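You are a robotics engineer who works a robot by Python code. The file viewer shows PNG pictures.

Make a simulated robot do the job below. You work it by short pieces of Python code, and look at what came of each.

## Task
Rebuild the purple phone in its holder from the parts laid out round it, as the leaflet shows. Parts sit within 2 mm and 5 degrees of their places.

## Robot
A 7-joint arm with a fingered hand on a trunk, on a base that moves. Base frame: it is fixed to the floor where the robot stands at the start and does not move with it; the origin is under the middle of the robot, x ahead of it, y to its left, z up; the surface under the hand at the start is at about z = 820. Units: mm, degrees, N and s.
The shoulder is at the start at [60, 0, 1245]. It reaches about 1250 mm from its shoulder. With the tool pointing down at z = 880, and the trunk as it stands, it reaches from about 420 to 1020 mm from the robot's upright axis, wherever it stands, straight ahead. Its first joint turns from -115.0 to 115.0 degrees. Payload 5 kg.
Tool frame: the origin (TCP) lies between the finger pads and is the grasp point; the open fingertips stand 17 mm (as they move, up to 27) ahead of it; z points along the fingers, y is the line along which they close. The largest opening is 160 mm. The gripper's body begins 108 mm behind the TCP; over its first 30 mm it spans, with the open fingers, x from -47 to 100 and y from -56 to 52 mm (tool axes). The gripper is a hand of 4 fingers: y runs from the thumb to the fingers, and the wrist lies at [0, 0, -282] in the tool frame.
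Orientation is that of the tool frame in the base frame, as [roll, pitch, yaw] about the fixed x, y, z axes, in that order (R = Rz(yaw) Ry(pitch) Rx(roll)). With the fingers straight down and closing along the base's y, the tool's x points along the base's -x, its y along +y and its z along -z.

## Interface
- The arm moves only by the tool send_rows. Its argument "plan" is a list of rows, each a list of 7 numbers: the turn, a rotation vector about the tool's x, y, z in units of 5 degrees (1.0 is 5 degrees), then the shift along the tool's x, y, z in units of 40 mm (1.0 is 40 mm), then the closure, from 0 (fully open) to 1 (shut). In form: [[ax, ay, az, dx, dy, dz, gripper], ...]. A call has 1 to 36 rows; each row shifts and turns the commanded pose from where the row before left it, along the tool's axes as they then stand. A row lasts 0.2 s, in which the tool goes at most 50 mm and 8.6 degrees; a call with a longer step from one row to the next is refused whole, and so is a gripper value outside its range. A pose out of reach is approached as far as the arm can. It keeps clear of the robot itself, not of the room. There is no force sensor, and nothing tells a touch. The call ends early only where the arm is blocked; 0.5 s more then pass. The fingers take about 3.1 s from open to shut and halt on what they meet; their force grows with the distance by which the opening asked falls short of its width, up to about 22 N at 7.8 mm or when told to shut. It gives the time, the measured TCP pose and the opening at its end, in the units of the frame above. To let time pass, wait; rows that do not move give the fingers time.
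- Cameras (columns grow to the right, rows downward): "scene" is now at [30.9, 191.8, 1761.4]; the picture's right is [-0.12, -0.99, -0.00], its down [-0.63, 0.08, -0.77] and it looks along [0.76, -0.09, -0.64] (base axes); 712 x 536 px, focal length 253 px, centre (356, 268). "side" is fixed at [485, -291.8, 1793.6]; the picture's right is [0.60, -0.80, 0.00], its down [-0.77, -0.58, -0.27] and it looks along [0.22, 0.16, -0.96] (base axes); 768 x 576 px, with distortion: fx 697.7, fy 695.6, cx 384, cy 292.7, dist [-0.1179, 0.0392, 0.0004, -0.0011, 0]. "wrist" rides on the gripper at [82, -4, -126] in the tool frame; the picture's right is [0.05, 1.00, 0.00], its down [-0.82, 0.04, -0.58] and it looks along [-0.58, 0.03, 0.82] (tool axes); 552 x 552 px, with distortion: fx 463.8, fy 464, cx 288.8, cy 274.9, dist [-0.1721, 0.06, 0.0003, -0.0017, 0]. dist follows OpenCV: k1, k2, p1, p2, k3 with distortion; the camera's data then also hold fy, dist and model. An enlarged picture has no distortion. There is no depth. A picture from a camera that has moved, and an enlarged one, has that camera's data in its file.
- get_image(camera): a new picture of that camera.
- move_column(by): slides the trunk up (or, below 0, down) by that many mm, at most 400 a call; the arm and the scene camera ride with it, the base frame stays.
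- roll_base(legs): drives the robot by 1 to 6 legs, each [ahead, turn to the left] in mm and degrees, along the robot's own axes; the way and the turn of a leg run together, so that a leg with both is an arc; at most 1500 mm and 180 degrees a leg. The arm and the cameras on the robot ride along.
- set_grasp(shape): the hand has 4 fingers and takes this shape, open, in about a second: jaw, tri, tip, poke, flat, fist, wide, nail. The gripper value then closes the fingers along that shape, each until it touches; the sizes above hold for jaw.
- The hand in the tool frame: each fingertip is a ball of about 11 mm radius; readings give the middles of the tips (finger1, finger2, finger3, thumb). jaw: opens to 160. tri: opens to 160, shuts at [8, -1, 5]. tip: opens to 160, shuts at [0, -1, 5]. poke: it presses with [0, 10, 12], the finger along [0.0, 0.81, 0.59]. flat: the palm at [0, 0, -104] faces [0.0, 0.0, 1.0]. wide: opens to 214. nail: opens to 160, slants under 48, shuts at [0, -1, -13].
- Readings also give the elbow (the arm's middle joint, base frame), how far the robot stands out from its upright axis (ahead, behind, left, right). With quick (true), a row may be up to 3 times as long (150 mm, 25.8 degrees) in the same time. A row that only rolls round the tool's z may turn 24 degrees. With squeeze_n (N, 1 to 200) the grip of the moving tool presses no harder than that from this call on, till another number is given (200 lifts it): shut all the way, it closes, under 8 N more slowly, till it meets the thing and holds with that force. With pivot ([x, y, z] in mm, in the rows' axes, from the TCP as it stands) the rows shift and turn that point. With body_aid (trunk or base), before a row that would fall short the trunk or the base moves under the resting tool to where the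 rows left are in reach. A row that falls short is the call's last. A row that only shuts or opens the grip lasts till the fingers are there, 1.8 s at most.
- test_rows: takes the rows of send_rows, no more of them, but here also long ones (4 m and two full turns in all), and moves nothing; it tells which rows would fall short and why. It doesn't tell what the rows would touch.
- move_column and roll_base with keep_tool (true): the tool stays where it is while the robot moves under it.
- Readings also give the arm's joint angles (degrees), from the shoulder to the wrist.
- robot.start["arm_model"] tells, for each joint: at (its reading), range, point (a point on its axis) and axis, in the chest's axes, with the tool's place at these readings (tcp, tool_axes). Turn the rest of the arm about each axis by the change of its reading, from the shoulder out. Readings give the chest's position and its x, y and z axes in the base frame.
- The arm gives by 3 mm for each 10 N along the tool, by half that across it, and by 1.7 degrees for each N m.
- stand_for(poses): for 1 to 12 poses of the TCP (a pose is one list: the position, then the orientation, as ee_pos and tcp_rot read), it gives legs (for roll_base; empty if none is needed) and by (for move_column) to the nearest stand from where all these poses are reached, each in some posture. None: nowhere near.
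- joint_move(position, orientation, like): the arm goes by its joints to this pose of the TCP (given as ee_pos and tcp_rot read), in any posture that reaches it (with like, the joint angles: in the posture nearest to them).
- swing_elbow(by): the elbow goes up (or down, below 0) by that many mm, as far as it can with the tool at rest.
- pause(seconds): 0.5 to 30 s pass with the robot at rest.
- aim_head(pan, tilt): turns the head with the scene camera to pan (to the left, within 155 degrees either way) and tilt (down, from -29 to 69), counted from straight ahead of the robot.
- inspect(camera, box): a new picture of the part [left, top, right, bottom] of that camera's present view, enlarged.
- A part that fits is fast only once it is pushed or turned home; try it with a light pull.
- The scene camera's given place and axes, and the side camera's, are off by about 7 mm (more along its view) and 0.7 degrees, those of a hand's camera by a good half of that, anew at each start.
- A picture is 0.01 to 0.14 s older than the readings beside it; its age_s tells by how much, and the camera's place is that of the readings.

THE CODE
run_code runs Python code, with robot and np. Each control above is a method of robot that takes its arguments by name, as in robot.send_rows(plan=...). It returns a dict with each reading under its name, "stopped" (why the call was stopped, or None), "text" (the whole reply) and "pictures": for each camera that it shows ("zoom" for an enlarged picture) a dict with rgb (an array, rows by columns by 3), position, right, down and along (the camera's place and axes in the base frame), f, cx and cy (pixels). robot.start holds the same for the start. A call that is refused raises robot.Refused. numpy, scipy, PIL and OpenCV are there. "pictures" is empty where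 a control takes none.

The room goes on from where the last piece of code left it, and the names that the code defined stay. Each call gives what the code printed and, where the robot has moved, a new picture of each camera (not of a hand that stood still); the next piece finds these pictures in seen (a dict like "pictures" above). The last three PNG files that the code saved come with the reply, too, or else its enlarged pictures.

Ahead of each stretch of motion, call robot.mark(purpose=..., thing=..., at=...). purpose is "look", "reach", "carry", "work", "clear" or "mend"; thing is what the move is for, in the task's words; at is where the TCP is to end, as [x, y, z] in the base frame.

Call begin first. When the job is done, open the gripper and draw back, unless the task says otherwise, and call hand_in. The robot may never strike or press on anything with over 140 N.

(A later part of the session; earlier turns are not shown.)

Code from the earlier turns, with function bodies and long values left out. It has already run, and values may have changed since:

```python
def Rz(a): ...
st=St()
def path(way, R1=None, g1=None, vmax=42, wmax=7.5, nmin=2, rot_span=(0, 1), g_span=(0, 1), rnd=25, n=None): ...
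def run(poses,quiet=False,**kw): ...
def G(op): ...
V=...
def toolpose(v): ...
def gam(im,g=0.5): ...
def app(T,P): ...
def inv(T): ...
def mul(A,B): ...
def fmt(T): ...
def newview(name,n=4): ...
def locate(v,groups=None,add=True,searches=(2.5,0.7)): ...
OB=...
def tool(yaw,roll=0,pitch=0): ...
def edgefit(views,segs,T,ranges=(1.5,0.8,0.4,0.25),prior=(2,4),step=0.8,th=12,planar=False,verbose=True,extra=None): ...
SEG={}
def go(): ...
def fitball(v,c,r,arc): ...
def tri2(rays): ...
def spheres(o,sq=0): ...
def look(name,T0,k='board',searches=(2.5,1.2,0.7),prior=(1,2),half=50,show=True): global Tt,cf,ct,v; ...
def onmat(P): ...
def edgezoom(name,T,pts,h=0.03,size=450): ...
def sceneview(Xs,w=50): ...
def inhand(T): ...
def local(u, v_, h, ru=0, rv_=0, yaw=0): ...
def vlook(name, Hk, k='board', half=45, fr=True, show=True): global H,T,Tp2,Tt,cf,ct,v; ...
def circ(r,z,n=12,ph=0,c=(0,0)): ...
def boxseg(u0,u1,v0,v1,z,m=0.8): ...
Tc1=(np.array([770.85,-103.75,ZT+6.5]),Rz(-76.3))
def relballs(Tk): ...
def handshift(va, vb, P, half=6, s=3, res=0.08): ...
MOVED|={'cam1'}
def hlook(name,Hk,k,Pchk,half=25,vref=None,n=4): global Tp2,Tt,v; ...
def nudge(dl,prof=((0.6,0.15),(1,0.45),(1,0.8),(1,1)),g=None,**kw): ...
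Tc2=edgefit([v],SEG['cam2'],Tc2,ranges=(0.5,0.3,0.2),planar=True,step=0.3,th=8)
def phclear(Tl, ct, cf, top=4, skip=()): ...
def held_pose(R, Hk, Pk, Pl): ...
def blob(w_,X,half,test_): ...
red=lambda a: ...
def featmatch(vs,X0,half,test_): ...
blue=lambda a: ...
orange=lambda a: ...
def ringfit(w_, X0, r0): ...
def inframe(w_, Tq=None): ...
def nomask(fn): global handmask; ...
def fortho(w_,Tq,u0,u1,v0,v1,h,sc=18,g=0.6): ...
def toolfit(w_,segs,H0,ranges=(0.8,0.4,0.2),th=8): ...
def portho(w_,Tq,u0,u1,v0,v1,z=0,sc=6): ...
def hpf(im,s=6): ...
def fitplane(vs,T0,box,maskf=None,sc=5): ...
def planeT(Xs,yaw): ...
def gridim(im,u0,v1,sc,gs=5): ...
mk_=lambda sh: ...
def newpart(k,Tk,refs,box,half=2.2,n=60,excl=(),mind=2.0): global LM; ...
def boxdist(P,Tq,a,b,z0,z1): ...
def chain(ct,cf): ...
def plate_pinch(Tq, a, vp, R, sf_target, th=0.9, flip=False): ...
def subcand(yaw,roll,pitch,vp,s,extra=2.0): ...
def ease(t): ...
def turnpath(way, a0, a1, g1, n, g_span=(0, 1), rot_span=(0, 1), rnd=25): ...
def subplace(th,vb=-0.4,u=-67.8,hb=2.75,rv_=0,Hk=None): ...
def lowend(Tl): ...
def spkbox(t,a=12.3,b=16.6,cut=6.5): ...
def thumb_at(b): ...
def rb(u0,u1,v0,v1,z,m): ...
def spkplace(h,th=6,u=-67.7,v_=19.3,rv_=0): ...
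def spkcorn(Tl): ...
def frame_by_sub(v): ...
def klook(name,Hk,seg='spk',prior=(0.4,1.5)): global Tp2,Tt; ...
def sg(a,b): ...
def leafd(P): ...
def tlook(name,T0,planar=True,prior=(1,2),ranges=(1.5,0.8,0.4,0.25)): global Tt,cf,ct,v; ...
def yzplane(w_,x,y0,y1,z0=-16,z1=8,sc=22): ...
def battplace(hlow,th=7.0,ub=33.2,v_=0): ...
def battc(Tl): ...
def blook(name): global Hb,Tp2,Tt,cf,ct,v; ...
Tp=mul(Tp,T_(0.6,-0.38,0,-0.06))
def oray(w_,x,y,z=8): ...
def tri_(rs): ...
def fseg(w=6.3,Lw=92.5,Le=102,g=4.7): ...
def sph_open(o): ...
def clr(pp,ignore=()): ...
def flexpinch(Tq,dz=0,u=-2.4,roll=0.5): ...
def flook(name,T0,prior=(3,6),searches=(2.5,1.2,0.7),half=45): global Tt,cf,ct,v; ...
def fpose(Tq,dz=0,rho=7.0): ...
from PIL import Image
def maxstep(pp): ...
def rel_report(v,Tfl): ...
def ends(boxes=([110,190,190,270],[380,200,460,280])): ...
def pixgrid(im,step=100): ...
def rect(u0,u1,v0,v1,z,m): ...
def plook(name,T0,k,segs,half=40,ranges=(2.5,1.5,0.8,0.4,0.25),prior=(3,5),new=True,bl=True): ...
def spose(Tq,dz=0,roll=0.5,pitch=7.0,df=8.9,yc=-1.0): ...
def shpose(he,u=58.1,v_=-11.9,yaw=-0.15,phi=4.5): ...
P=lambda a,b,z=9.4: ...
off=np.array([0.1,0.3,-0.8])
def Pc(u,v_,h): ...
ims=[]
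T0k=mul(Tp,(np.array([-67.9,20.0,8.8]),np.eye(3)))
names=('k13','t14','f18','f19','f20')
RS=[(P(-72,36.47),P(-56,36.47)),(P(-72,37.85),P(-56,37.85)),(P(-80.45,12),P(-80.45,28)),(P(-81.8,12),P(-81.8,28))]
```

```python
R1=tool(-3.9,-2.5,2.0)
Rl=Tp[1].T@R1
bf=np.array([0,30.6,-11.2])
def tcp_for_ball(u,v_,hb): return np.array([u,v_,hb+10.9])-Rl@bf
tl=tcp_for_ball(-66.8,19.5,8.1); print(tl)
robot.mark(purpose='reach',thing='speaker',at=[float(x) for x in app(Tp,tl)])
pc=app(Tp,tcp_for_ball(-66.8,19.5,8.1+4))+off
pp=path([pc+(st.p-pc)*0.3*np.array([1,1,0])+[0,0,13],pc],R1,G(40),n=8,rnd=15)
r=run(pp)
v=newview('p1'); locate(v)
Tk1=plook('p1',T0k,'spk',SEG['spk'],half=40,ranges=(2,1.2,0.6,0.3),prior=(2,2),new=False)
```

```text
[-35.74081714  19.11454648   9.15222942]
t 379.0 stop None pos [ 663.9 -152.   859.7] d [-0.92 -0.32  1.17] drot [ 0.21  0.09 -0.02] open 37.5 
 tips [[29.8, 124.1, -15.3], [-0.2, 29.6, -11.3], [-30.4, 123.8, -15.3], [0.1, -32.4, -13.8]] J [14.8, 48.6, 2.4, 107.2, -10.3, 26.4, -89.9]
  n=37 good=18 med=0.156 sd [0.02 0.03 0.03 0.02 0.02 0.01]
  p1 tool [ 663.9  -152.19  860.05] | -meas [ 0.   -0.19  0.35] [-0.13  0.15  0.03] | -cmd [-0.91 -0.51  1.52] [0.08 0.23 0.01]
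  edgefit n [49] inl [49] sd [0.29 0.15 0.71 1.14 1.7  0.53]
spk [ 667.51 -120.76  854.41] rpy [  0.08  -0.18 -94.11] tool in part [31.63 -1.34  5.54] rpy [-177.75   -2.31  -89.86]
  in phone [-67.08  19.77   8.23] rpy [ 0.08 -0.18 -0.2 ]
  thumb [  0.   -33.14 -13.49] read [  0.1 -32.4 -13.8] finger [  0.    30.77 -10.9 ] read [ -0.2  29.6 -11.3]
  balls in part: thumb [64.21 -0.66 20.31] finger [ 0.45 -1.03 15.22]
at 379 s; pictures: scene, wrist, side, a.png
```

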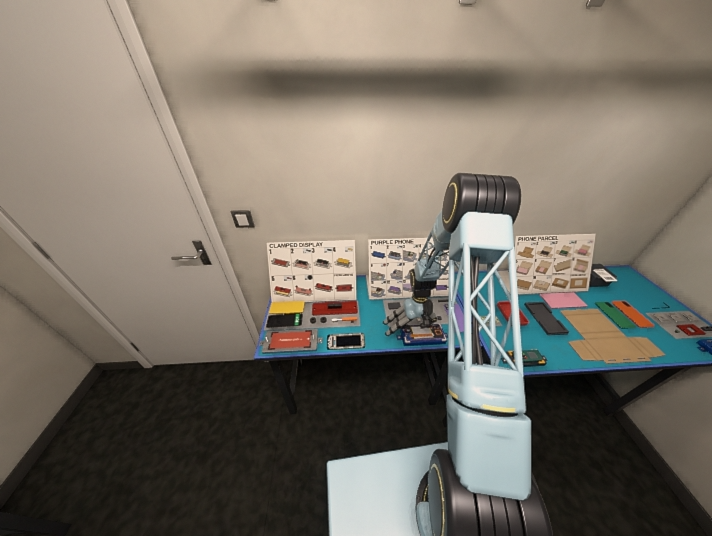

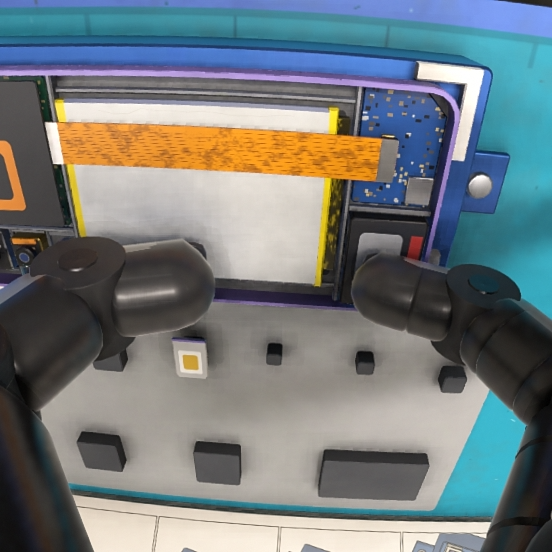

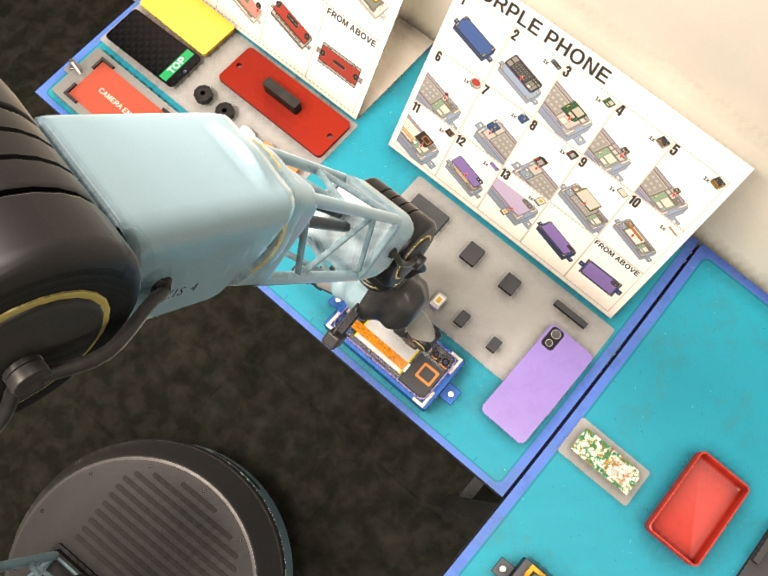

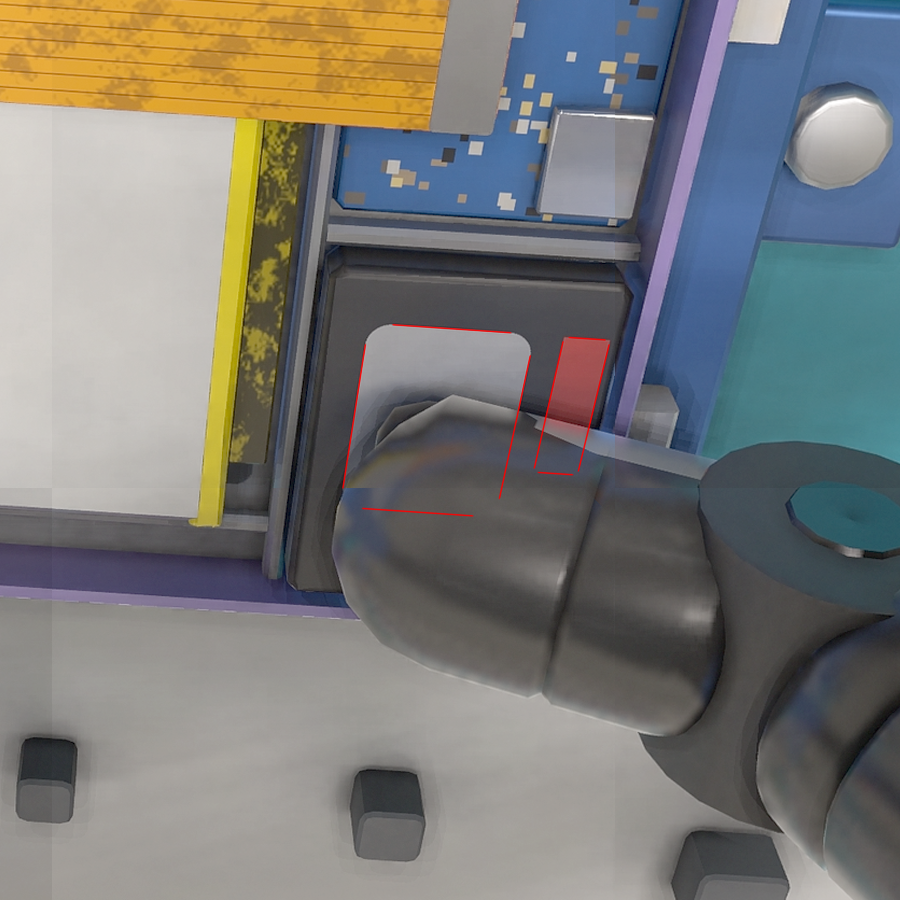

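```python
robot.mark(purpose='work',thing='speaker',at=[float(x) for x in app(Tp,tl+[0,0,-1.2])])
p0=st.p.copy()
pp=[(p0+[0.3*a,0,-h],st.R,st.g) for a,h in ((1,2),(1,4),(1,6),(1,8),(1,9.5),(1,10.3))]
r=run(pp)
v=newview('p2'); locate(v)
Tk2=plook('p2',Tk1,'spk',SEG['spk'],half=40,ranges=(2,1.2,0.6,0.3),prior=(2,1),new=False)
ims=[gridim(gam(portho(V[nm],Tp,-85,-48,-8,25,z=8.1,sc=22),0.6),-85,25,22,5) for nm in ('p1','p2')]
Image.fromarray(np.hstack(ims)).save('b.png')
```

```text
t 380.4 stop None pos [ 665.4 -151.8  852.3] d [ 0.28 -0.12  4.07] drot [ 0.3  -0.02  0.18] open 39.9 
 tips [[29.8, 124.1, -15.3], [0.0, 30.6, -13.1], [-30.4, 123.8, -15.3], [0.1, -32.4, -13.8]] J [15.0, 49.4, 2.7, 106.8, -10.3, 25.9, -90.1]
  n=39 good=20 med=0.141 sd [0.02 0.02 0.03 0.02 0.02 0.01]
  p2 tool [ 665.58 -151.18  852.28] | -meas [ 0.18  0.62 -0.02] [ 0.03  0.11 -0.04] | -cmd [0.46 0.5  4.05] [0.33 0.09 0.14]
  edgefit n [44] inl [44] sd [0.24 0.11 0.5  0.76 0.95 0.4 ]
spk [ 667.93 -120.73  853.36] rpy [  0.12  -0.06 -94.68] tool in part [30.54  0.13 -1.11] rpy [-177.89   -2.23  -89.16]
  in phone [-67.14  20.19   7.18] rpy [ 0.12 -0.06 -0.77]
  thumb [  0.   -33.34 -13.63] read [  0.1 -32.4 -13.8] finger [  0.    30.19 -12.81] read [  0.   30.6 -13.1]
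  balls in part: thumb [63.34  1.19 13.73] finger [-0.1   0.14 10.56]
at 380 s; pictures: scene, wrist, side, a.png, b.png
```

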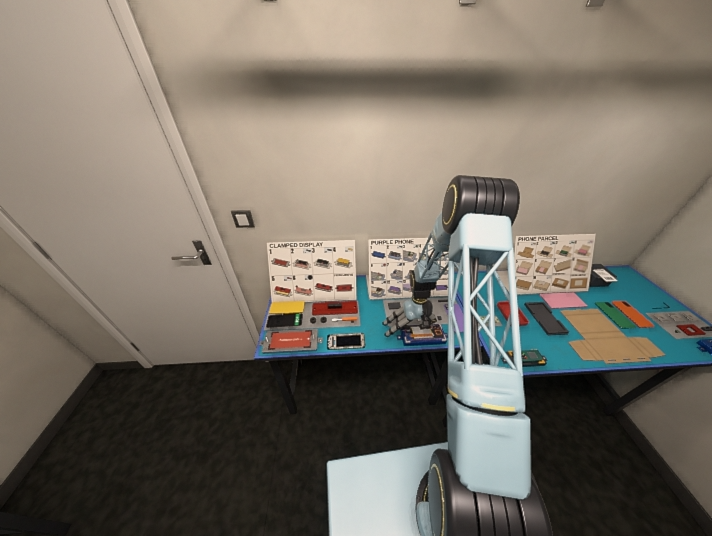

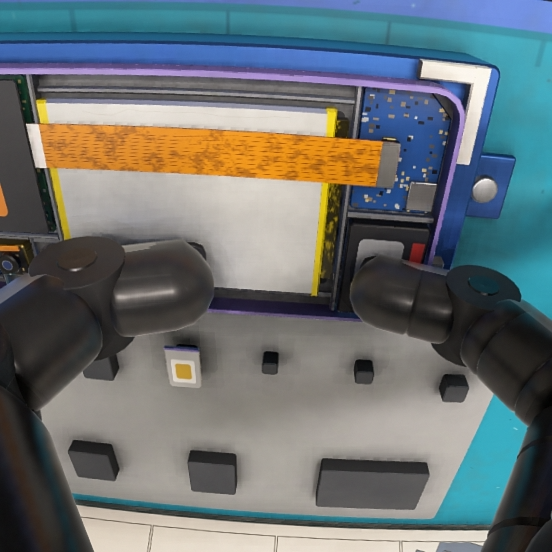

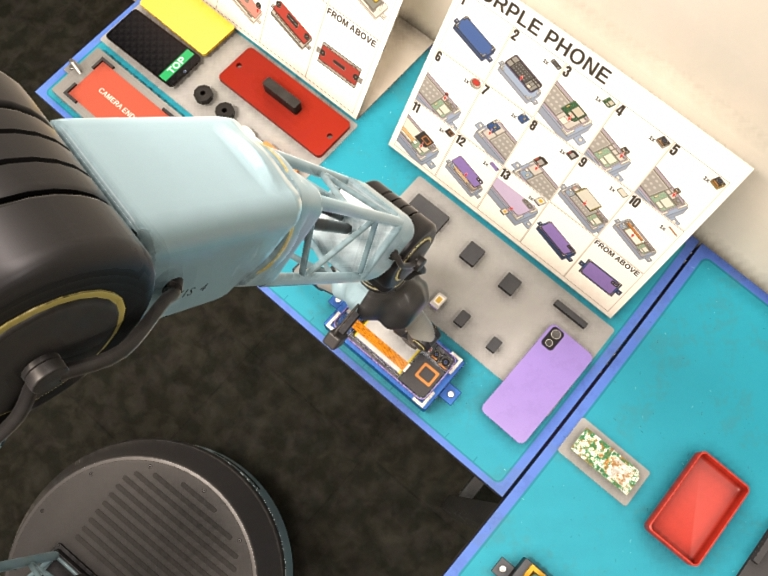

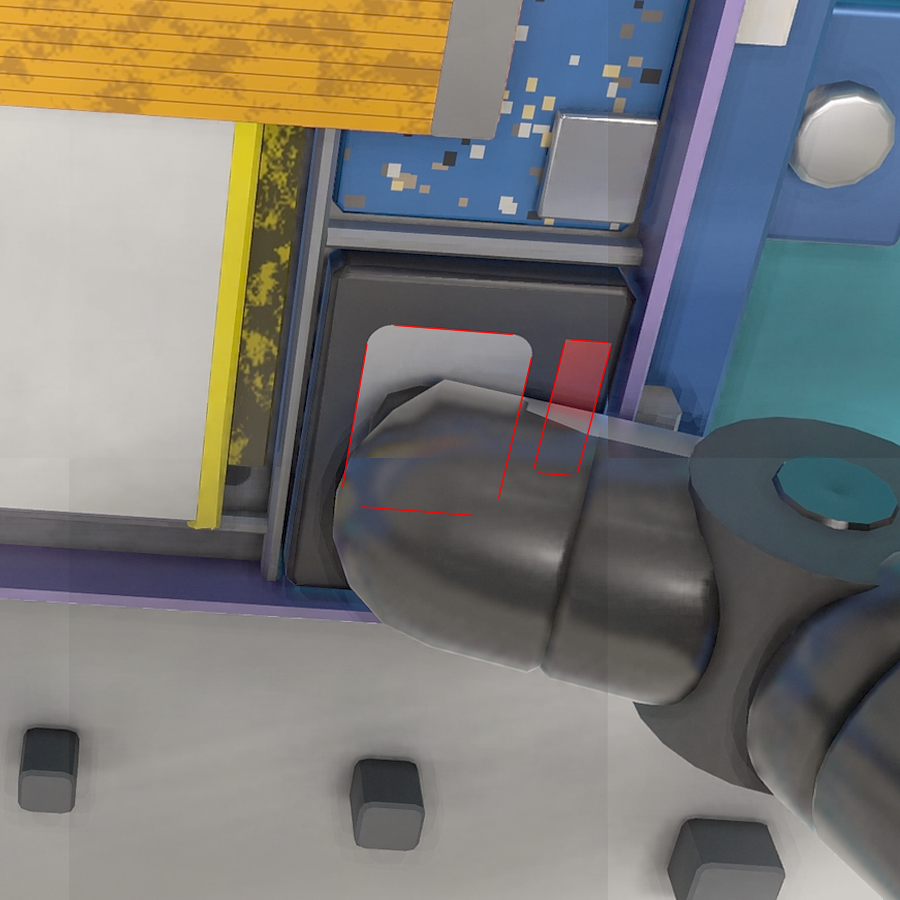

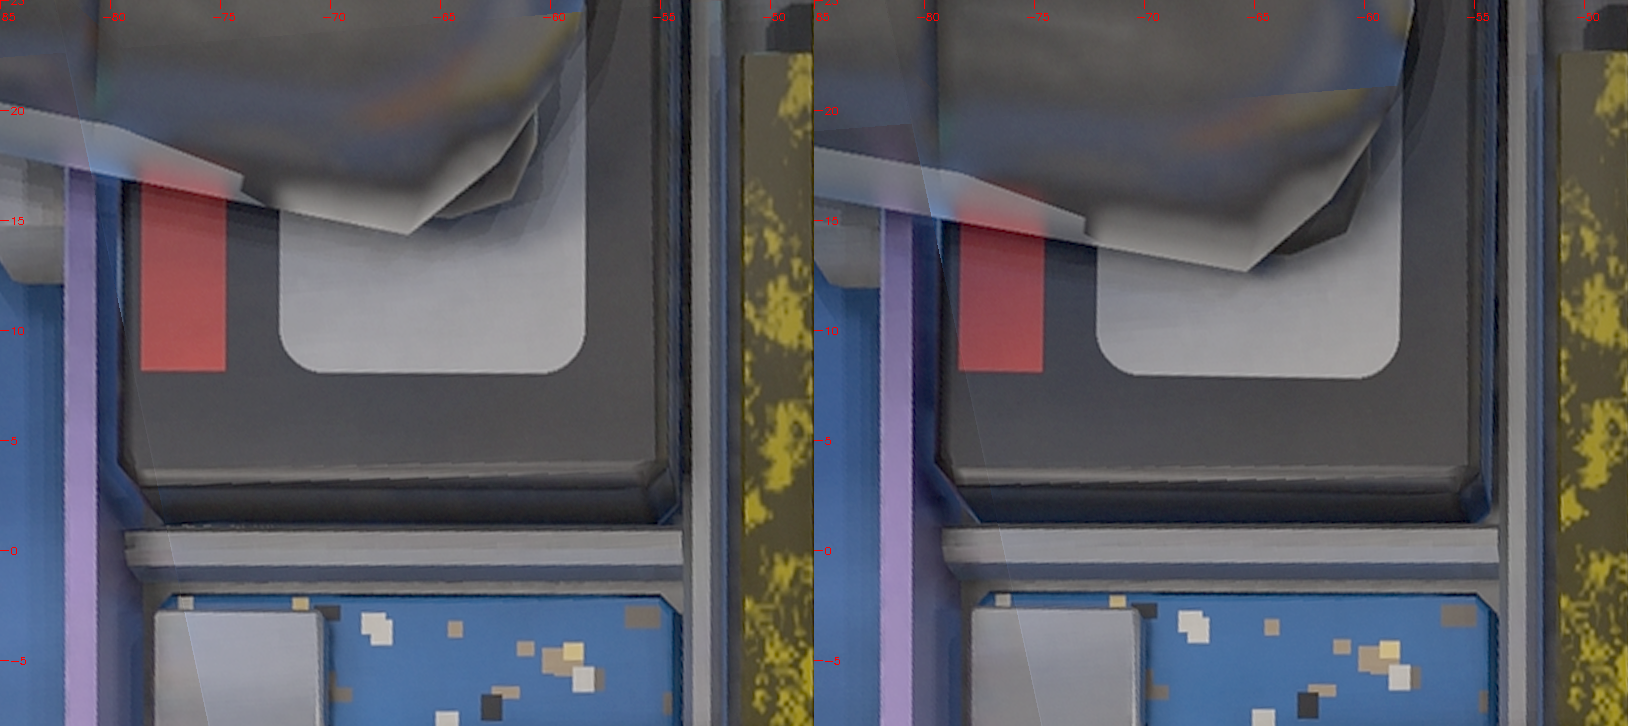

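```python
for k in ('cam1','cam2','cam2f','motor','batt'):
    print(k,len(SEG[k]),[ (s[0].round(1).tolist(),s[1].round(1).tolist()) for s in SEG[k]][:14])
print(list(V.keys()))
```

```text
cam1 16 [([-6.4, -7.6, 0.0], [6.4, -7.6, 0.0]), ([7.6, -6.4, 0.0], [7.6, 6.4, 0.0]), ([6.4, 7.6, 0.0], [-6.4, 7.6, 0.0]), ([-7.6, 6.4, 0.0], [-7.6, -6.4, 0.0]), ([2.8, 0.0, 3.0], [2.5, 1.4, 3.0]), ([2.5, 1.4, 3.0], [1.4, 2.5, 3.0]), ([1.4, 2.5, 3.0], [0.0, 2.8, 3.0]), ([0.0, 2.8, 3.0], [-1.4, 2.5, 3.0]), ([-1.4, 2.5, 3.0], [-2.5, 1.4, 3.0]), ([-2.5, 1.4, 3.0], [-2.8, 0.0, 3.0]), ([-2.8, 0.0, 3.0], [-2.5, -1.4, 3.0]), ([-2.5, -1.4, 3.0], [-1.4, -2.5, 3.0]), ([-1.4, -2.5, 3.0], [-0.0, -2.8, 3.0]), ([-0.0, -2.8, 3.0], [1.4, -2.5, 3.0])]
cam2 15 [([5.6, -4.6, 0.0], [5.6, 4.6, 0.0]), ([4.6, 5.6, 0.0], [-4.6, 5.6, 0.0]), ([-5.6, 4.6, 0.0], [-5.6, -4.6, 0.0]), ([2.0, 0.0, 3.0], [1.8, 1.0, 3.0]), ([1.8, 1.0, 3.0], [1.0, 1.8, 3.0]), ([1.0, 1.8, 3.0], [0.0, 2.0, 3.0]), ([0.0, 2.0, 3.0], [-1.0, 1.8, 3.0]), ([-1.0, 1.8, 3.0], [-1.8, 1.0, 3.0]), ([-1.8, 1.0, 3.0], [-2.0, 0.0, 3.0]), ([-2.0, 0.0, 3.0], [-1.8, -1.0, 3.0]), ([-1.8, -1.0, 3.0], [-1.0, -1.8, 3.0]), ([-1.0, -1.8, 3.0], [-0.0, -2.0, 3.0]), ([-0.0, -2.0, 3.0], [1.0, -1.8, 3.0]), ([1.0, -1.8, 3.0], [1.8, -1.0, 3.0])]
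cam2f 15 [([5.4, -4.4, 0.0], [5.4, 4.4, 0.0]), ([4.4, 5.4, 0.0], [-4.4, 5.4, 0.0]), ([-5.4, 4.4, 0.0], [-5.4, -4.4, 0.0]), ([2.0, 0.0, 3.0], [1.8, 1.0, 3.0]), ([1.8, 1.0, 3.0], [1.0, 1.8, 3.0]), ([1.0, 1.8, 3.0], [0.0, 2.0, 3.0]), ([0.0, 2.0, 3.0], [-1.0, 1.8, 3.0]), ([-1.0, 1.8, 3.0], [-1.8, 1.0, 3.0]), ([-1.8, 1.0, 3.0], [-2.0, 0.0, 3.0]), ([-2.0, 0.0, 3.0], [-1.8, -1.0, 3.0]), ([-1.8, -1.0, 3.0], [-1.0, -1.8, 3.0]), ([-1.0, -1.8, 3.0], [-0.0, -2.0, 3.0]), ([-0.0, -2.0, 3.0], [1.0, -1.8, 3.0]), ([1.0, -1.8, 3.0], [1.8, -1.0, 3.0])]
motor 16 [([3.7, 0.0, 0.0], [3.4, 1.4, 0.0]), ([3.4, 1.4, 0.0], [2.6, 2.6, 0.0]), ([2.6, 2.6, 0.0], [1.4, 3.4, 0.0]), ([1.4, 3.4, 0.0], [0.0, 3.7, 0.0]), ([0.0, 3.7, 0.0], [-1.4, 3.4, 0.0]), ([-1.4, 3.4, 0.0], [-2.6, 2.6, 0.0]), ([-2.6, 2.6, 0.0], [-3.4, 1.4, 0.0]), ([-3.4, 1.4, 0.0], [-3.7, 0.0, 0.0]), ([-3.7, 0.0, 0.0], [-3.4, -1.4, 0.0]), ([-3.4, -1.4, 0.0], [-2.6, -2.6, 0.0]), ([-2.6, -2.6, 0.0], [-1.4, -3.4, 0.0]), ([-1.4, -3.4, 0.0], [-0.0, -3.7, 0.0]), ([-0.0, -3.7, 0.0], [1.4, -3.4, 0.0]), ([1.4, -3.4, 0.0], [2.6, -2.6, 0.0])]
batt 7 [([-38.9, -27.0, 0.0], [-38.9, 27.0, 0.0]), ([38.3, -27.0, 0.0], [38.3, 27.0, 0.0]), ([-40.9, -27.0, 0.0], [-40.9, 27.0, 0.0]), ([-36.0, -28.7, 0.0], [36.0, -28.7, 0.0]), ([-36.0, 28.7, 0.0], [36.0, 28.7, 0.0]), ([-36.0, -29.8, -1.0], [36.0, -29.8, -1.0]), ([-36.0, 29.8, -1.0], [36.0, 29.8, -1.0])]
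['side', 'sc0', 'w0', 'w1', 'w2', 'w3', 'w4', 'w5', 'w6', 'w7', 'w8', 'w9', 'w10', 'w11', 'n1', 'n2', 'n3', 'n4', 'n5', 'n6', 'n7', 'n8', 'n9', 'n10', 'n11', 'b1', 'b2', 'b3', 'b4', 'b5', 'b6', 'b7', 'b8', 'b9', 'b10', 'b11', 'b12', 'b13', 'b14', 'b15', 'b16', 'b17', 'b18', 'b19', 'b20', 'b21', 'b22', 'b23', 'b24', 'b25', 'b26', 'b27', 'b28', 'b29', 'b30', 'b31', 'b32', 'b33', 'b34', 'b35', 'b36', 'b37', 'b38', 'b39', 'b40', 'b41', 'b42', 'b43', 'b44', 'b45', 'b46', 'b47', 'b48', 'b49', 'b50', 'c1', 'c2', 'c3', 'c4', 'c5', 'c6', 'c7', 'c8', 'c9', 'c10', 'd1', 'd2', 'd3', 'd4', 'd5', 'd6', 'd7', 'd8', 'd9', 'm1', 'd10', 'd11', 'd12', 'm2', 'm3', 'm4', 'm5', 'm6', 'm7', 'm8', 'sub_r0', 'sub_r1', 'sub_r2', 's1', 's2', 's3', 's4', 's5', 's6', 's7', 's8', 'k1', 'k2', 'k3', 'k4', 'k5', 'k6', 'k7', 'k8', 'k9', 'k10', 'k11', 'k12', 'k13', 't1', 'ph1', 't2', 't3', 't4', 't5', 't6', 't7', 't8', 't9', 't10', 't11', 't12', 't13', 't14', 'fx0', 'f1', 'flex_r0', 'f2', 'f3', 'f4', 'f5', 'f6', 'f7', 'f8', 'f9', 'f10', 'f11', 'f12', 'f13', 'f14', 'f15', 'f16', 'f17', 'f18', 'f19', 'f20', 'h1', 'h2', 'h3', 'h4', 'h5', 'h6', 'h7', 'h8', 'h9', 'h10', 'p1', 'p2']
at 380 s; pictures: none, as the robot has not moved
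```

```python
ring1=[s for s in SEG['cam1'] if s[0][2]>2]; ring2=[s for s in SEG['cam2'] if s[0][2]>2]
def tri(segs,T0,ns,rg=(1.2,0.7,0.4,0.25)):
    return edgefit([V[n] for n in ns],segs,T0,ranges=rg,prior=(3,0.05),step=0.4,verbose=False)
def ph(u,v_,h): return mul(Tp,(np.array([u,v_,h],float),np.eye(3)))
RC=[(P(40,36.47),P(70,36.47)),(P(40,37.85),P(70,37.85))]
for ns in (('f20','h6'),('f20','h7'),('f18','h6'),('f20','h10'),('t14','h6')):
    out=[]
    for nm,segs,T0_ in (('cam1',ring1,ph(70.7,24,7.6)),('cam2',ring2,ph(54.3,24.2,7.8)),('motor',SEG['motor'],ph(41.3,24.2,6.2)),('rim',RC,Tp)):
        try: out.append(nm+str(mul(inv(Tp),tri(segs,T0_,ns))[0].round(2)))
        except Exception as e: out.append(nm+' -')
    print(ns,*out)
# where the cameras first lay
ims=[]
for T_0,ns in ((Tc1,('w1','c1','c2','c3')),(Tc2,('b22','d1','d2','d3'))):
    row=[]
    for nm in ns:
        im=portho(V[nm],T_0,-14,14,-14,14,z=3,sc=15); row.append(gridim(gam(im,0.6),-14,14,15,5)); print(nm,(V[nm].C-T_0[0]).round(0))
    ims.append(np.hstack(row))
Image.fromarray(np.vstack(ims)).save('a.png')
```

```text
('f20', 'h6') cam1[70.72 23.59  8.37] cam2[54.64 23.71  8.18] motor[41.33 24.13  6.59] rim[-0.    0.06  0.52]
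('f20', 'h7') cam1[70.7  23.61  8.42] cam2[54.63 23.7   8.17] motor[41.32 24.11  6.56] rim[-0.    0.05  0.47]
('f18', 'h6') cam1[70.69 23.52  8.41] cam2[54.38 24.17  7.55] motor[41.37 23.97  6.79] rim[-0.   -0.39  1.05]
('f20', 'h10') cam1[70.67 23.59  8.45] cam2[54.57 23.74  8.31] motor[41.31 24.1   6.51] rim[0.   0.04 0.45]
('t14', 'h6') cam1[70.71 25.29  6.2 ] cam2[54.51 23.43  8.51] motor[41.46 23.7   7.16] rim[ 0.   -0.44  1.13]
w1 [-242. -119.  280.]
c1 [ 80.  25. 134.]
c2 [ 78.  24. 120.]
c3 [ 77.  26. 121.]
b22 [ 58.  -2. 140.]
d1 [ 82.  18. 136.]
d2 [ 81.  18. 119.]
d3 [ 81.  18. 120.]
at 380 s; pictures: a.png
```

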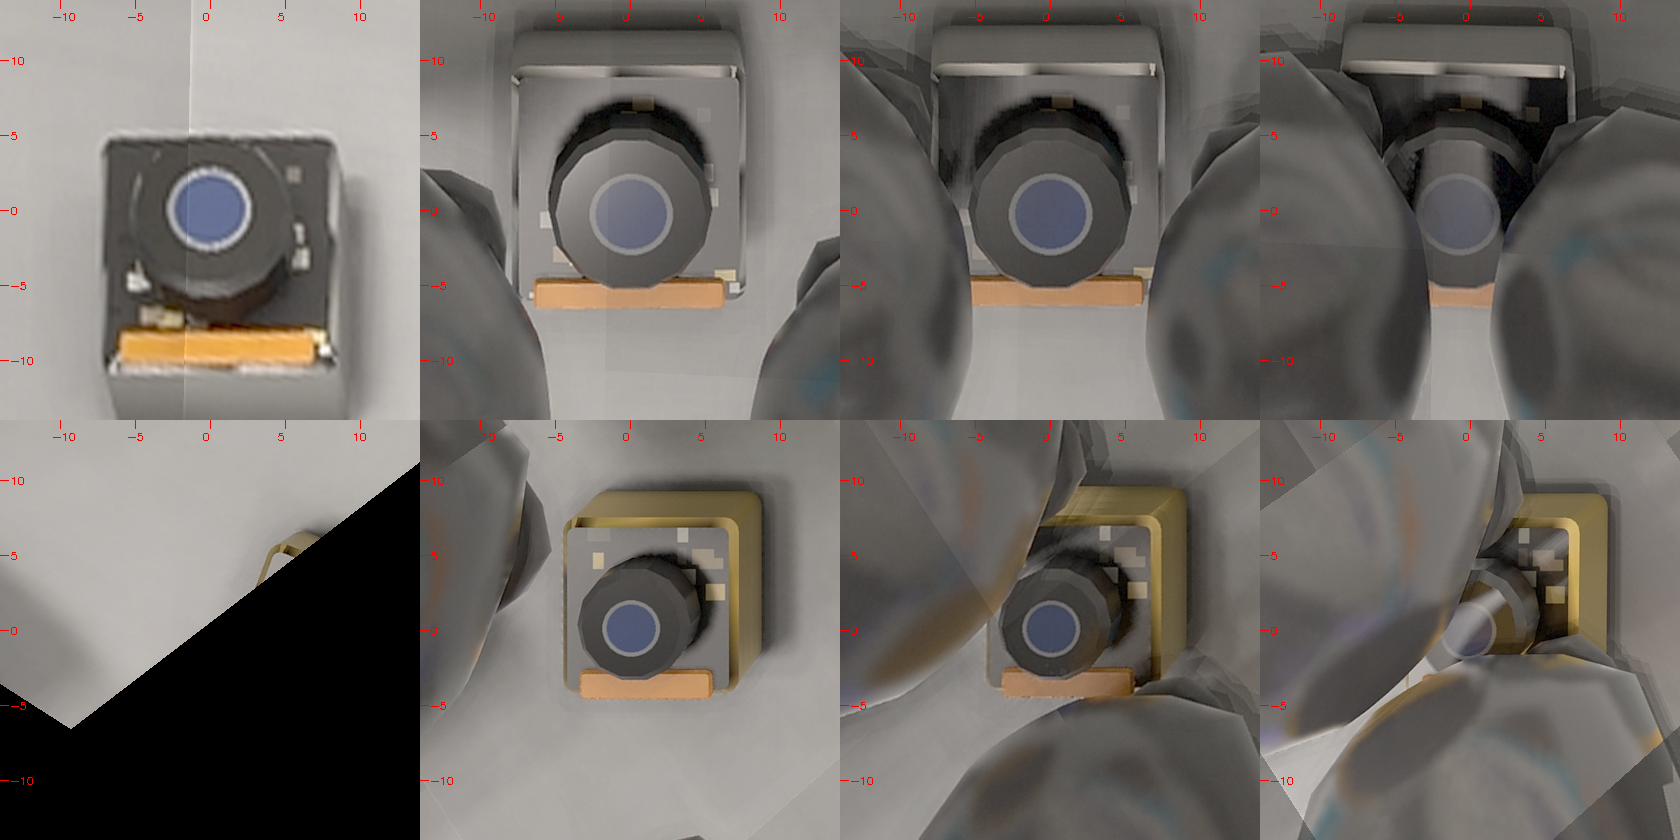

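```python
Tbk0=(np.array([720.58,-376.9,830.95]),Rz(-4.4))
for k,v in V.items():
    try: im=np.array(portho(v,Tbk0,-82,82,-38,38,z=0,sc=0.7))
    except Exception as e: continue
    pur=((im[...,2].astype(int)-im[...,1]>25)&(im[...,0].astype(int)-im[...,1]>5)).mean()
    if pur>0.2: print(k,round(pur,2),mul(inv(Tbk0),(v.C,np.eye(3)))[0].round(0),end=' | ')
ims=[]
for nm in ('f7','f13'):
    ims.append(gridim(gam(portho(V[nm],Tbk0,35,90,-15,45,z=0,sc=15),0.6),35,45,15,5))
Image.fromarray(np.hstack(ims)).save('a.png')
```

```text
side 0.93 [-241.   72.  956.] | sc0 0.94 [-738.  519.  933.] | w0 0.94 [-327. -208.  398.] | w1 0.8 [-203.  139.  276.] | w8 0.39 [-93. 266. 168.] | n9 0.84 [-93. 264. 159.] | n10 0.82 [-93. 263. 155.] | n11 0.81 [-93. 263. 151.] | d1 0.61 [123. 102. 132.] | d2 0.56 [122. 101. 115.] | d3 0.54 [122. 101. 116.] | d4 0.6 [122. 102. 135.] | k4 0.31 [-74.  73. 127.] | k5 0.28 [-78.  73. 120.] | k6 0.29 [-77.  73. 121.] | k7 0.33 [-77.  74. 129.] | f1 0.47 [122.  -9. 147.] | f2 0.53 [104. -15. 134.] | f3 0.38 [151.  -7. 120.] | f4 0.36 [154.  -6. 111.] | f5 0.35 [155.  -6. 111.] | f6 0.39 [141.   7. 120.] | f7 0.34 [141.   4. 115.] | f8 0.36 [140.   5. 116.] | f9 0.35 [140.   5. 116.] | f10 0.34 [141.   5. 115.] | f11 0.34 [142.   5. 115.] | f12 0.35 [142.   5. 115.] | f13 0.48 [137.   9. 131.] | h10 0.24 [-180.  122.  170.] |
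at 380 s; pictures: a.png
```

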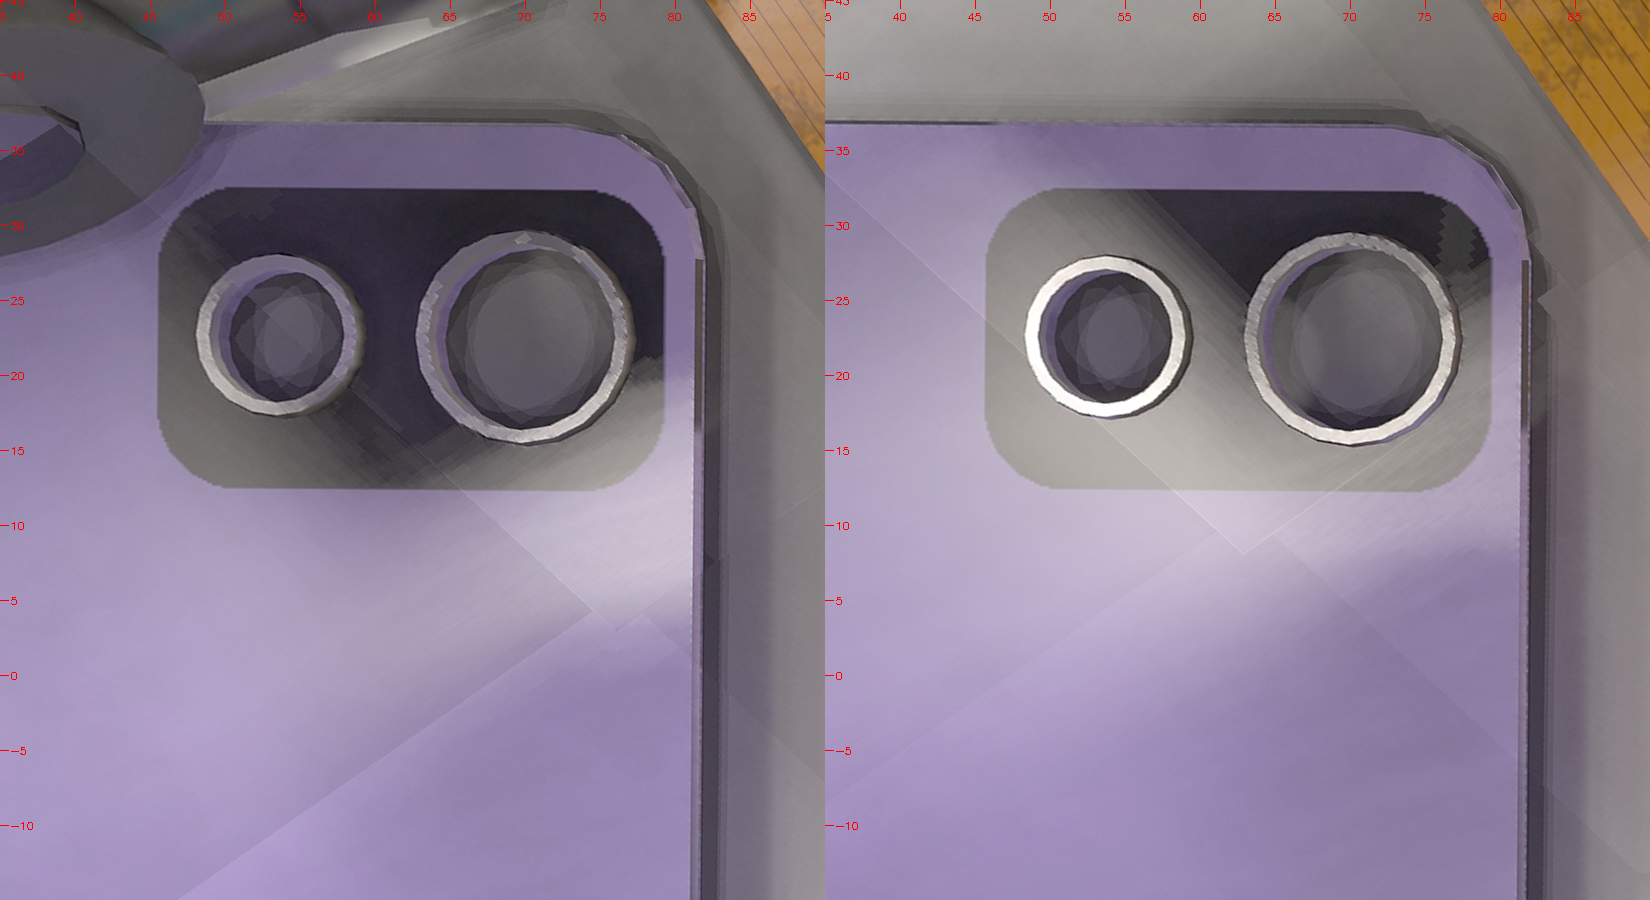

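```python
Pz=lambda a,b,z=0.:np.array([a,b,z],float)
def outl(hu,hv,m,z=-0.2): return [(Pz(-hu+m,-hv,z),Pz(hu-m,-hv,z)),(Pz(hu,-hv+m,z),Pz(hu,hv-m,z)),(Pz(hu-m,hv,z),Pz(-hu+m,hv,z)),(Pz(-hu,hv-m,z),Pz(-hu,-hv+m,z))]
PATCH=rect(46.1,79.85,13.5,33.55,0,5.2)
SEG['back']=outl(81.8,37.85,10)+PATCH
Tbk=mul(Tbk0,(np.array([-0.5,-0.75,0]),Rz(-0.35)))
Tbk=edgefit([V[n] for n in ('d1','d4','f13','f1','k4','n9')],SEG['back'],Tbk,ranges=(1.5,0.8,0.5,0.3),step=1.5); print(fmt(Tbk))
ims=[gridim(gam(portho(V[nm],Tbk,-88,88,-43,43,z=0,sc=9),0.6),-88,43,9,10) for nm in ('side','d1')]
Image.fromarray(np.vstack(ims)).save('a.png')
for nm in ('n1','n2','n3','n4','n5','n6','t7','t8','t9'):
    try:
        inf=V[nm].info; print(nm,inf.get('opening'),inf.get('fingertips'))
    except Exception as e: print(nm,e)
```

```text
edgefit n [180, 130, 158, 147, 79, 221] inl [118, 52, 132, 140, 54, 114] sd [0.01 0.01 0.01 0.02 0.01 0.01]
[ 720.56 -377.75  831.43] rpy [-0.14  0.14 -4.75]
n1 38.3 None
n2 71.5 None
n3 60.4 None
n4 61.5 None
n5 57.8 None
n6 57.8 None
t7 50.3 None
t8 50.3 None
t9 50.3 None
at 380 s; pictures: a.png
```

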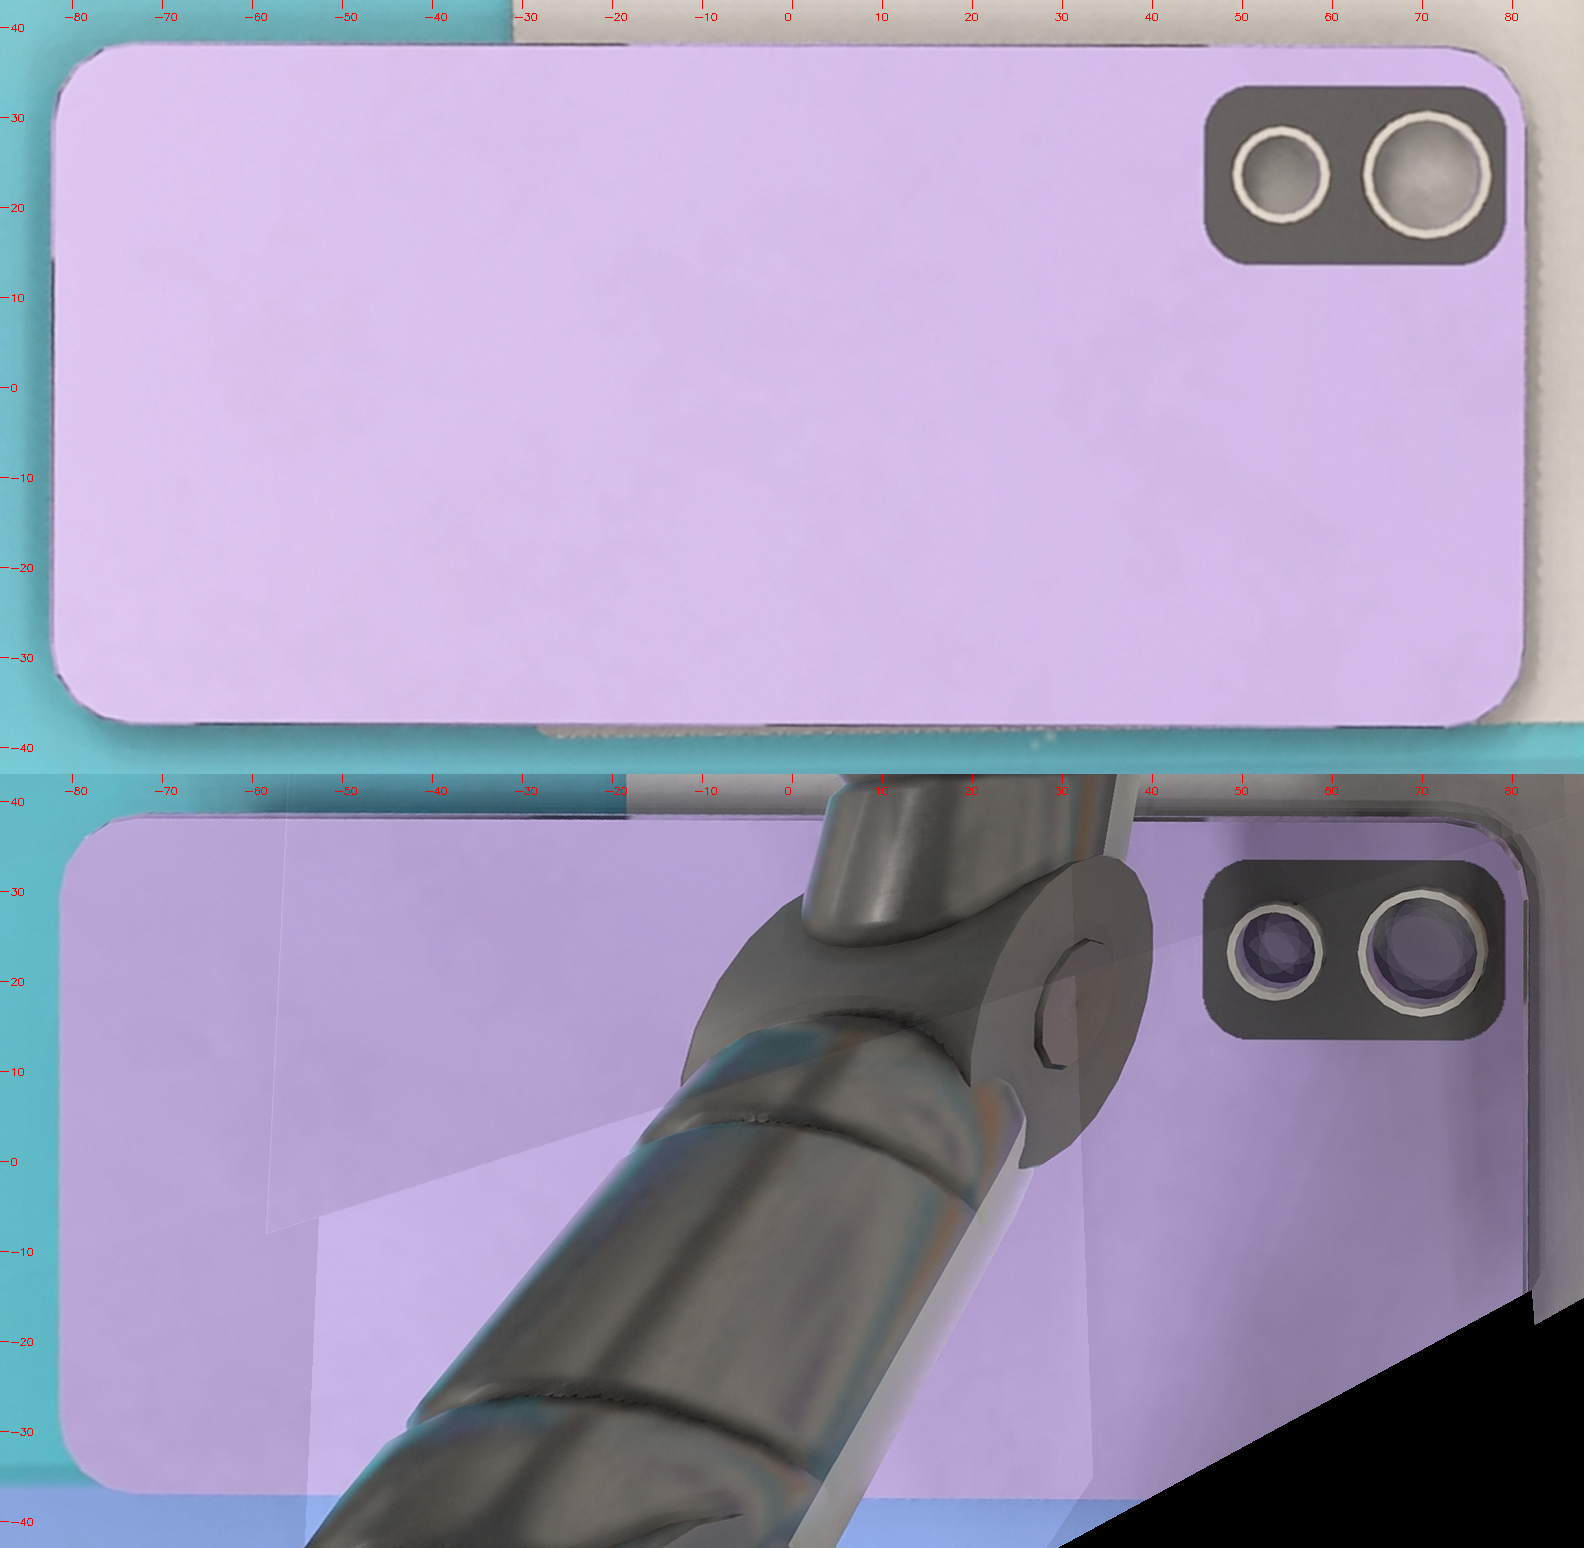

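```python
print(V['n4'].info.keys())
for nm in ('n3','n4','n5','n6'):
    print(nm,fmt(toolpose(V[nm])),V[nm].info)
o=yzplane(V['n4'],0,-60,60); print(type(o),np.array(o).shape)
ims=[np.array(yzplane(V[nm],0,-65,65)) for nm in ('n4','n6')]
Image.fromarray(np.vstack(ims)).save('a.png')
```

```text
': array([[[ 55,  54,  51],
        [ 54,  52,  50],
        [ 56,  54,  53],
        ...,
        [ 40,  39,  37],
        [ 40,  39,  37],
        [ 38,  38,  36]],

       [[ 56,  56,  53],
        [ 54,  52,  51],
        [ 55,  53,  53],
        ...,
        [ 39,  38,  37],
        [ 40,  40,  38],
        [ 39,  39,  36]],

       [[ 51,  50,  49],
        [ 52,  51,  50],
        [ 53,  51,  51],
        ...,
        [ 42,  41,  39],
        [ 40,  40,  37],
        [ 39,  40,  37]],

       ...,

       [[ 42, 121, 135],
        [ 42, 120, 135],
        [ 42, 118, 134],
        ...,
        [ 53, 163, 181],
        [ 53, 163, 181],
        [ 53, 163, 182]],

       [[ 43, 121, 136],
        [ 42, 120, 135],
        [ 41, 118, 133],
        ...,
        [ 52, 161, 180],
        [ 52, 162, 181],
        [ 53, 163, 182]],

       [[ 44, 122, 137],
        [ 41, 120, 135],
        [ 41, 120, 134],
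        ...,
        [ 54, 163, 182],
        [ 53, 162, 182],
        [ 55, 165, 184]]], shape=(552, 552, 3), dtype=uint8)}, {'position': array([613.9,  -1.6, 962.2]), 'right': array([-0.0016,  1.    , -0.001 ]), 'down': array([0.8164, 0.0019, 0.5775]), 'along': array([ 0.5775,  0.0001, -0.8164]), 'f': 1469.5, 'cx': -347.9, 'cy': 36.8, 'age_s': 0.039, 'rgb': array([[[ 42,  47,  46],
        [ 44,  49,  49],
        [ 44,  49,  50],
        ...,
        [ 49, 138, 153],
        [ 49, 136, 151],
        [ 44, 130, 145]],

       [[ 44,  49,  50],
        [ 44,  49,  50],
        [ 44,  49,  50],
        ...,
        [ 44, 132, 148],
        [ 43, 129, 144],
        [ 40, 125, 139]],

       [[ 44,  49,  50],
        [ 45,  50,  51],
        [ 44,  49,  50],
        ...,
        [ 44, 130, 145],
        [ 44, 129, 144],
        [ 42, 126, 140]],

       ...,

       [[ 63, 183, 203],
        [ 62, 183, 204],
        [ 62, 184, 204],
        ...,
        [ 26,  29,  30],
        [ 27,  30,  31],
        [ 27,  32,  32]],

       [[ 59, 181, 199],
        [ 60, 182, 202],
        [ 62, 184, 204],
        ...,
        [ 27,  30,  31],
        [ 27,  30,  31],
        [ 27,  31,  32]],

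       [[ 62, 184, 201],
        [ 59, 180, 199],
        [ 61, 183, 202],
        ...,
        [ 25,  29,  30],
        [ 26,  29,  30],
        [ 26,  30,  31]]], shape=(552, 552, 3), dtype=uint8)}, {'position': array([613.9,  -1.6, 962.2]), 'right': array([-0.0016,  1.    , -0.001 ]), 'down': array([0.8164, 0.0019, 0.5775]), 'along': array([ 0.5775,  0.0001, -0.8164]), 'f': 1387.7, 'cx': 963.3, 'cy': -374.8, 'age_s': 0.039, 'rgb': array([[[ 12,  20,  24],
        [ 12,  21,  24],
        [ 10,  20,  23],
        ...,
        [119, 115, 109],
        [116, 113, 107],
        [114, 111, 105]],

       [[ 11,  19,  23],
        [ 11,  20,  24],
        [ 11,  20,  24],
        ...,
        [119, 116, 110],
        [118, 114, 109],
        [118, 115, 109]],

       [[ 11,  19,  23],
        [ 11,  20,  24],
        [  9,  18,  22],
        ...,
        [120, 117, 111],
        [120, 116, 111],
        [120, 116, 111]],

       ...,

       [[  9,  14,  16],
        [  9,  14,  16],
        [ 10,  14,  17],
        ...,
        [205, 195, 180],
        [205, 195, 180],
        [206, 196, 182]],

       [[  9,  14,  16],
        [  9,  13,  16],
        [  8,  12,  14],
        ...,
        [204, 195, 179],
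        [205, 196, 181],
        [205, 195, 181]],

       [[ 10,  15,  16],
        [  9,  13,  15],
        [  9,  13,  15],
        ...,
        [204, 195, 179],
        [205, 196, 181],
        [205, 194, 181]]], shape=(552, 552, 3), dtype=uint8)}, {'position': array([613.9,  -1.6, 962.2]), 'right': array([-0.0016,  1.    , -0.001 ]), 'down': array([0.8164, 0.0019, 0.5775]), 'along': array([ 0.5775,  0.0001, -0.8164]), 'f': 1458.5, 'cx': 552.6, 'cy': -389.7, 'age_s': 0.039, 'rgb': array([[[129, 122, 116],
        [129, 124, 117],
        [130, 125, 118],
        ...,
        [ 19,  34,  50],
        [ 19,  34,  51],
        [ 18,  34,  50]],

       [[130, 125, 118],
        [130, 126, 118],
        [129, 124, 117],
        ...,
        [ 19,  34,  50],
        [ 19,  34,  50],
        [ 18,  34,  48]],

       [[132, 127, 119],
        [131, 126, 118],
        [131, 125, 118],
        ...,
        [ 19,  34,  49],
        [ 18,  33,  48],
        [ 18,  33,  48]],

       ...,

       [[200, 188, 173],
        [202, 190, 175],
        [200, 189, 173],
        ...,
        [218, 208, 192],
        [218, 208, 193],
        [216, 207, 192]],

       [[202, 190, 176],
        [201, 190, 175],
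        [201, 190, 174],
        ...,
        [218, 209, 194],
        [216, 207, 192],
        [216, 207, 192]],

       [[202, 191, 177],
        [200, 190, 174],
        [201, 189, 174],
        ...,
        [216, 209, 194],
        [217, 209, 194],
        [216, 206, 193]]], shape=(552, 552, 3), dtype=uint8)}, {'position': array([613.9,  -1.6, 962.2]), 'right': array([-0.0016,  1.    , -0.001 ]), 'down': array([0.8164, 0.0019, 0.5775]), 'along': array([ 0.5775,  0.0001, -0.8164]), 'f': 1464.7, 'cx': 82.6, 'cy': -391.4, 'age_s': 0.039, 'rgb': array([[[ 17,  33,  48],
        [ 18,  33,  49],
        [ 18,  33,  47],
        ...,
        [ 37, 112, 124],
        [ 37, 112, 125],
        [ 39, 113, 126]],

       [[ 17,  32,  47],
        [ 18,  32,  47],
        [ 18,  32,  46],
        ...,
        [ 39, 113, 125],
        [ 39, 113, 126],
        [ 38, 113, 126]],

       [[ 15,  30,  45],
        [ 18,  32,  47],
        [ 20,  34,  49],
        ...,
        [ 38, 111, 124],
        [ 37, 111, 125],
        [ 38, 112, 126]],

       ...,

       [[110, 116, 127],
        [111, 117, 128],
        [111, 117, 129],
        ...,
        [218, 204, 189],
        [217, 203, 188],
        [218, 204, 189]],

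       [[110, 116, 128],
        [110, 116, 128],
        [110, 116, 127],
        ...,
        [220, 206, 190],
        [218, 204, 188],
        [218, 204, 189]],

       [[113, 120, 130],
        [111, 117, 128],
        [111, 116, 127],
        ...,
        [222, 208, 192],
        [220, 206, 190],
        [220, 206, 190]]], shape=(552, 552, 3), dtype=uint8)}, {'position': array([613.9,  -1.6, 962.2]), 'right': array([-0.0016,  1.    , -0.001 ]), 'down': array([0.8164, 0.0019, 0.5775]), 'along': array([ 0.5775,  0.0001, -0.8164]), 'f': 1392.0, 'cx': -333.1, 'cy': -375.9, 'age_s': 0.039, 'rgb': array([[[ 38, 111, 124],
        [ 39, 111, 125],
        [ 37, 110, 123],
        ...,
        [ 31,  35,  34],
        [ 32,  35,  35],
        [ 33,  36,  36]],

       [[ 41, 112, 126],
        [ 40, 112, 125],
        [ 38, 110, 123],
        ...,
        [ 32,  35,  35],
        [ 32,  36,  35],
        [ 34,  38,  37]],

       [[ 40, 112, 125],
        [ 40, 112, 125],
        [ 38, 111, 123],
        ...,
        [ 34,  36,  37],
        [ 32,  35,  35],
        [ 33,  37,  36]],

       ...,

       [[179, 165, 146],
        [179, 165, 146],
        [181, 167, 148],
        ...,
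        [ 20,  25,  26],
        [ 21,  26,  27],
        [ 22,  27,  28]],

       [[177, 165, 145],
        [179, 166, 146],
        [179, 166, 146],
        ...,
        [ 20,  24,  25],
        [ 21,  26,  27],
        [ 20,  25,  26]],

       [[178, 166, 146],
        [179, 167, 146],
        [180, 166, 146],
        ...,
        [ 21,  25,  25],
        [ 22,  26,  27],
        [ 21,  25,  26]]], shape=(552, 552, 3), dtype=uint8)}], 'cmd': (array([696.80920805,  -0.71291203, 835.63475034]), array([[-0.99882757,  0.048377  , -0.00177732],
       [ 0.048374  ,  0.99882786,  0.0016917 ],
       [ 0.00185707,  0.00160374, -0.99999699]])), 'meas': (array([697.7,  -0.7, 836.2]), array([[-0.99871784,  0.05059872,  0.00156648],
       [ 0.05059286,  0.99871296, -0.00357448],
       [-0.00174533, -0.00349065, -0.99999238]])), 'tips': array([[ 29.8, 124.2, -15.9],
       [ -0.2,  40.1,  -4. ],
       [-29.7, 124.7, -15. ],
       [  0.5, -41.6,  -5.8]]), 'opening': 57.8}
<class 'numpy.ndarray'> (528, 2640, 3)
at 380 s; pictures: none, as the robot has not moved
```

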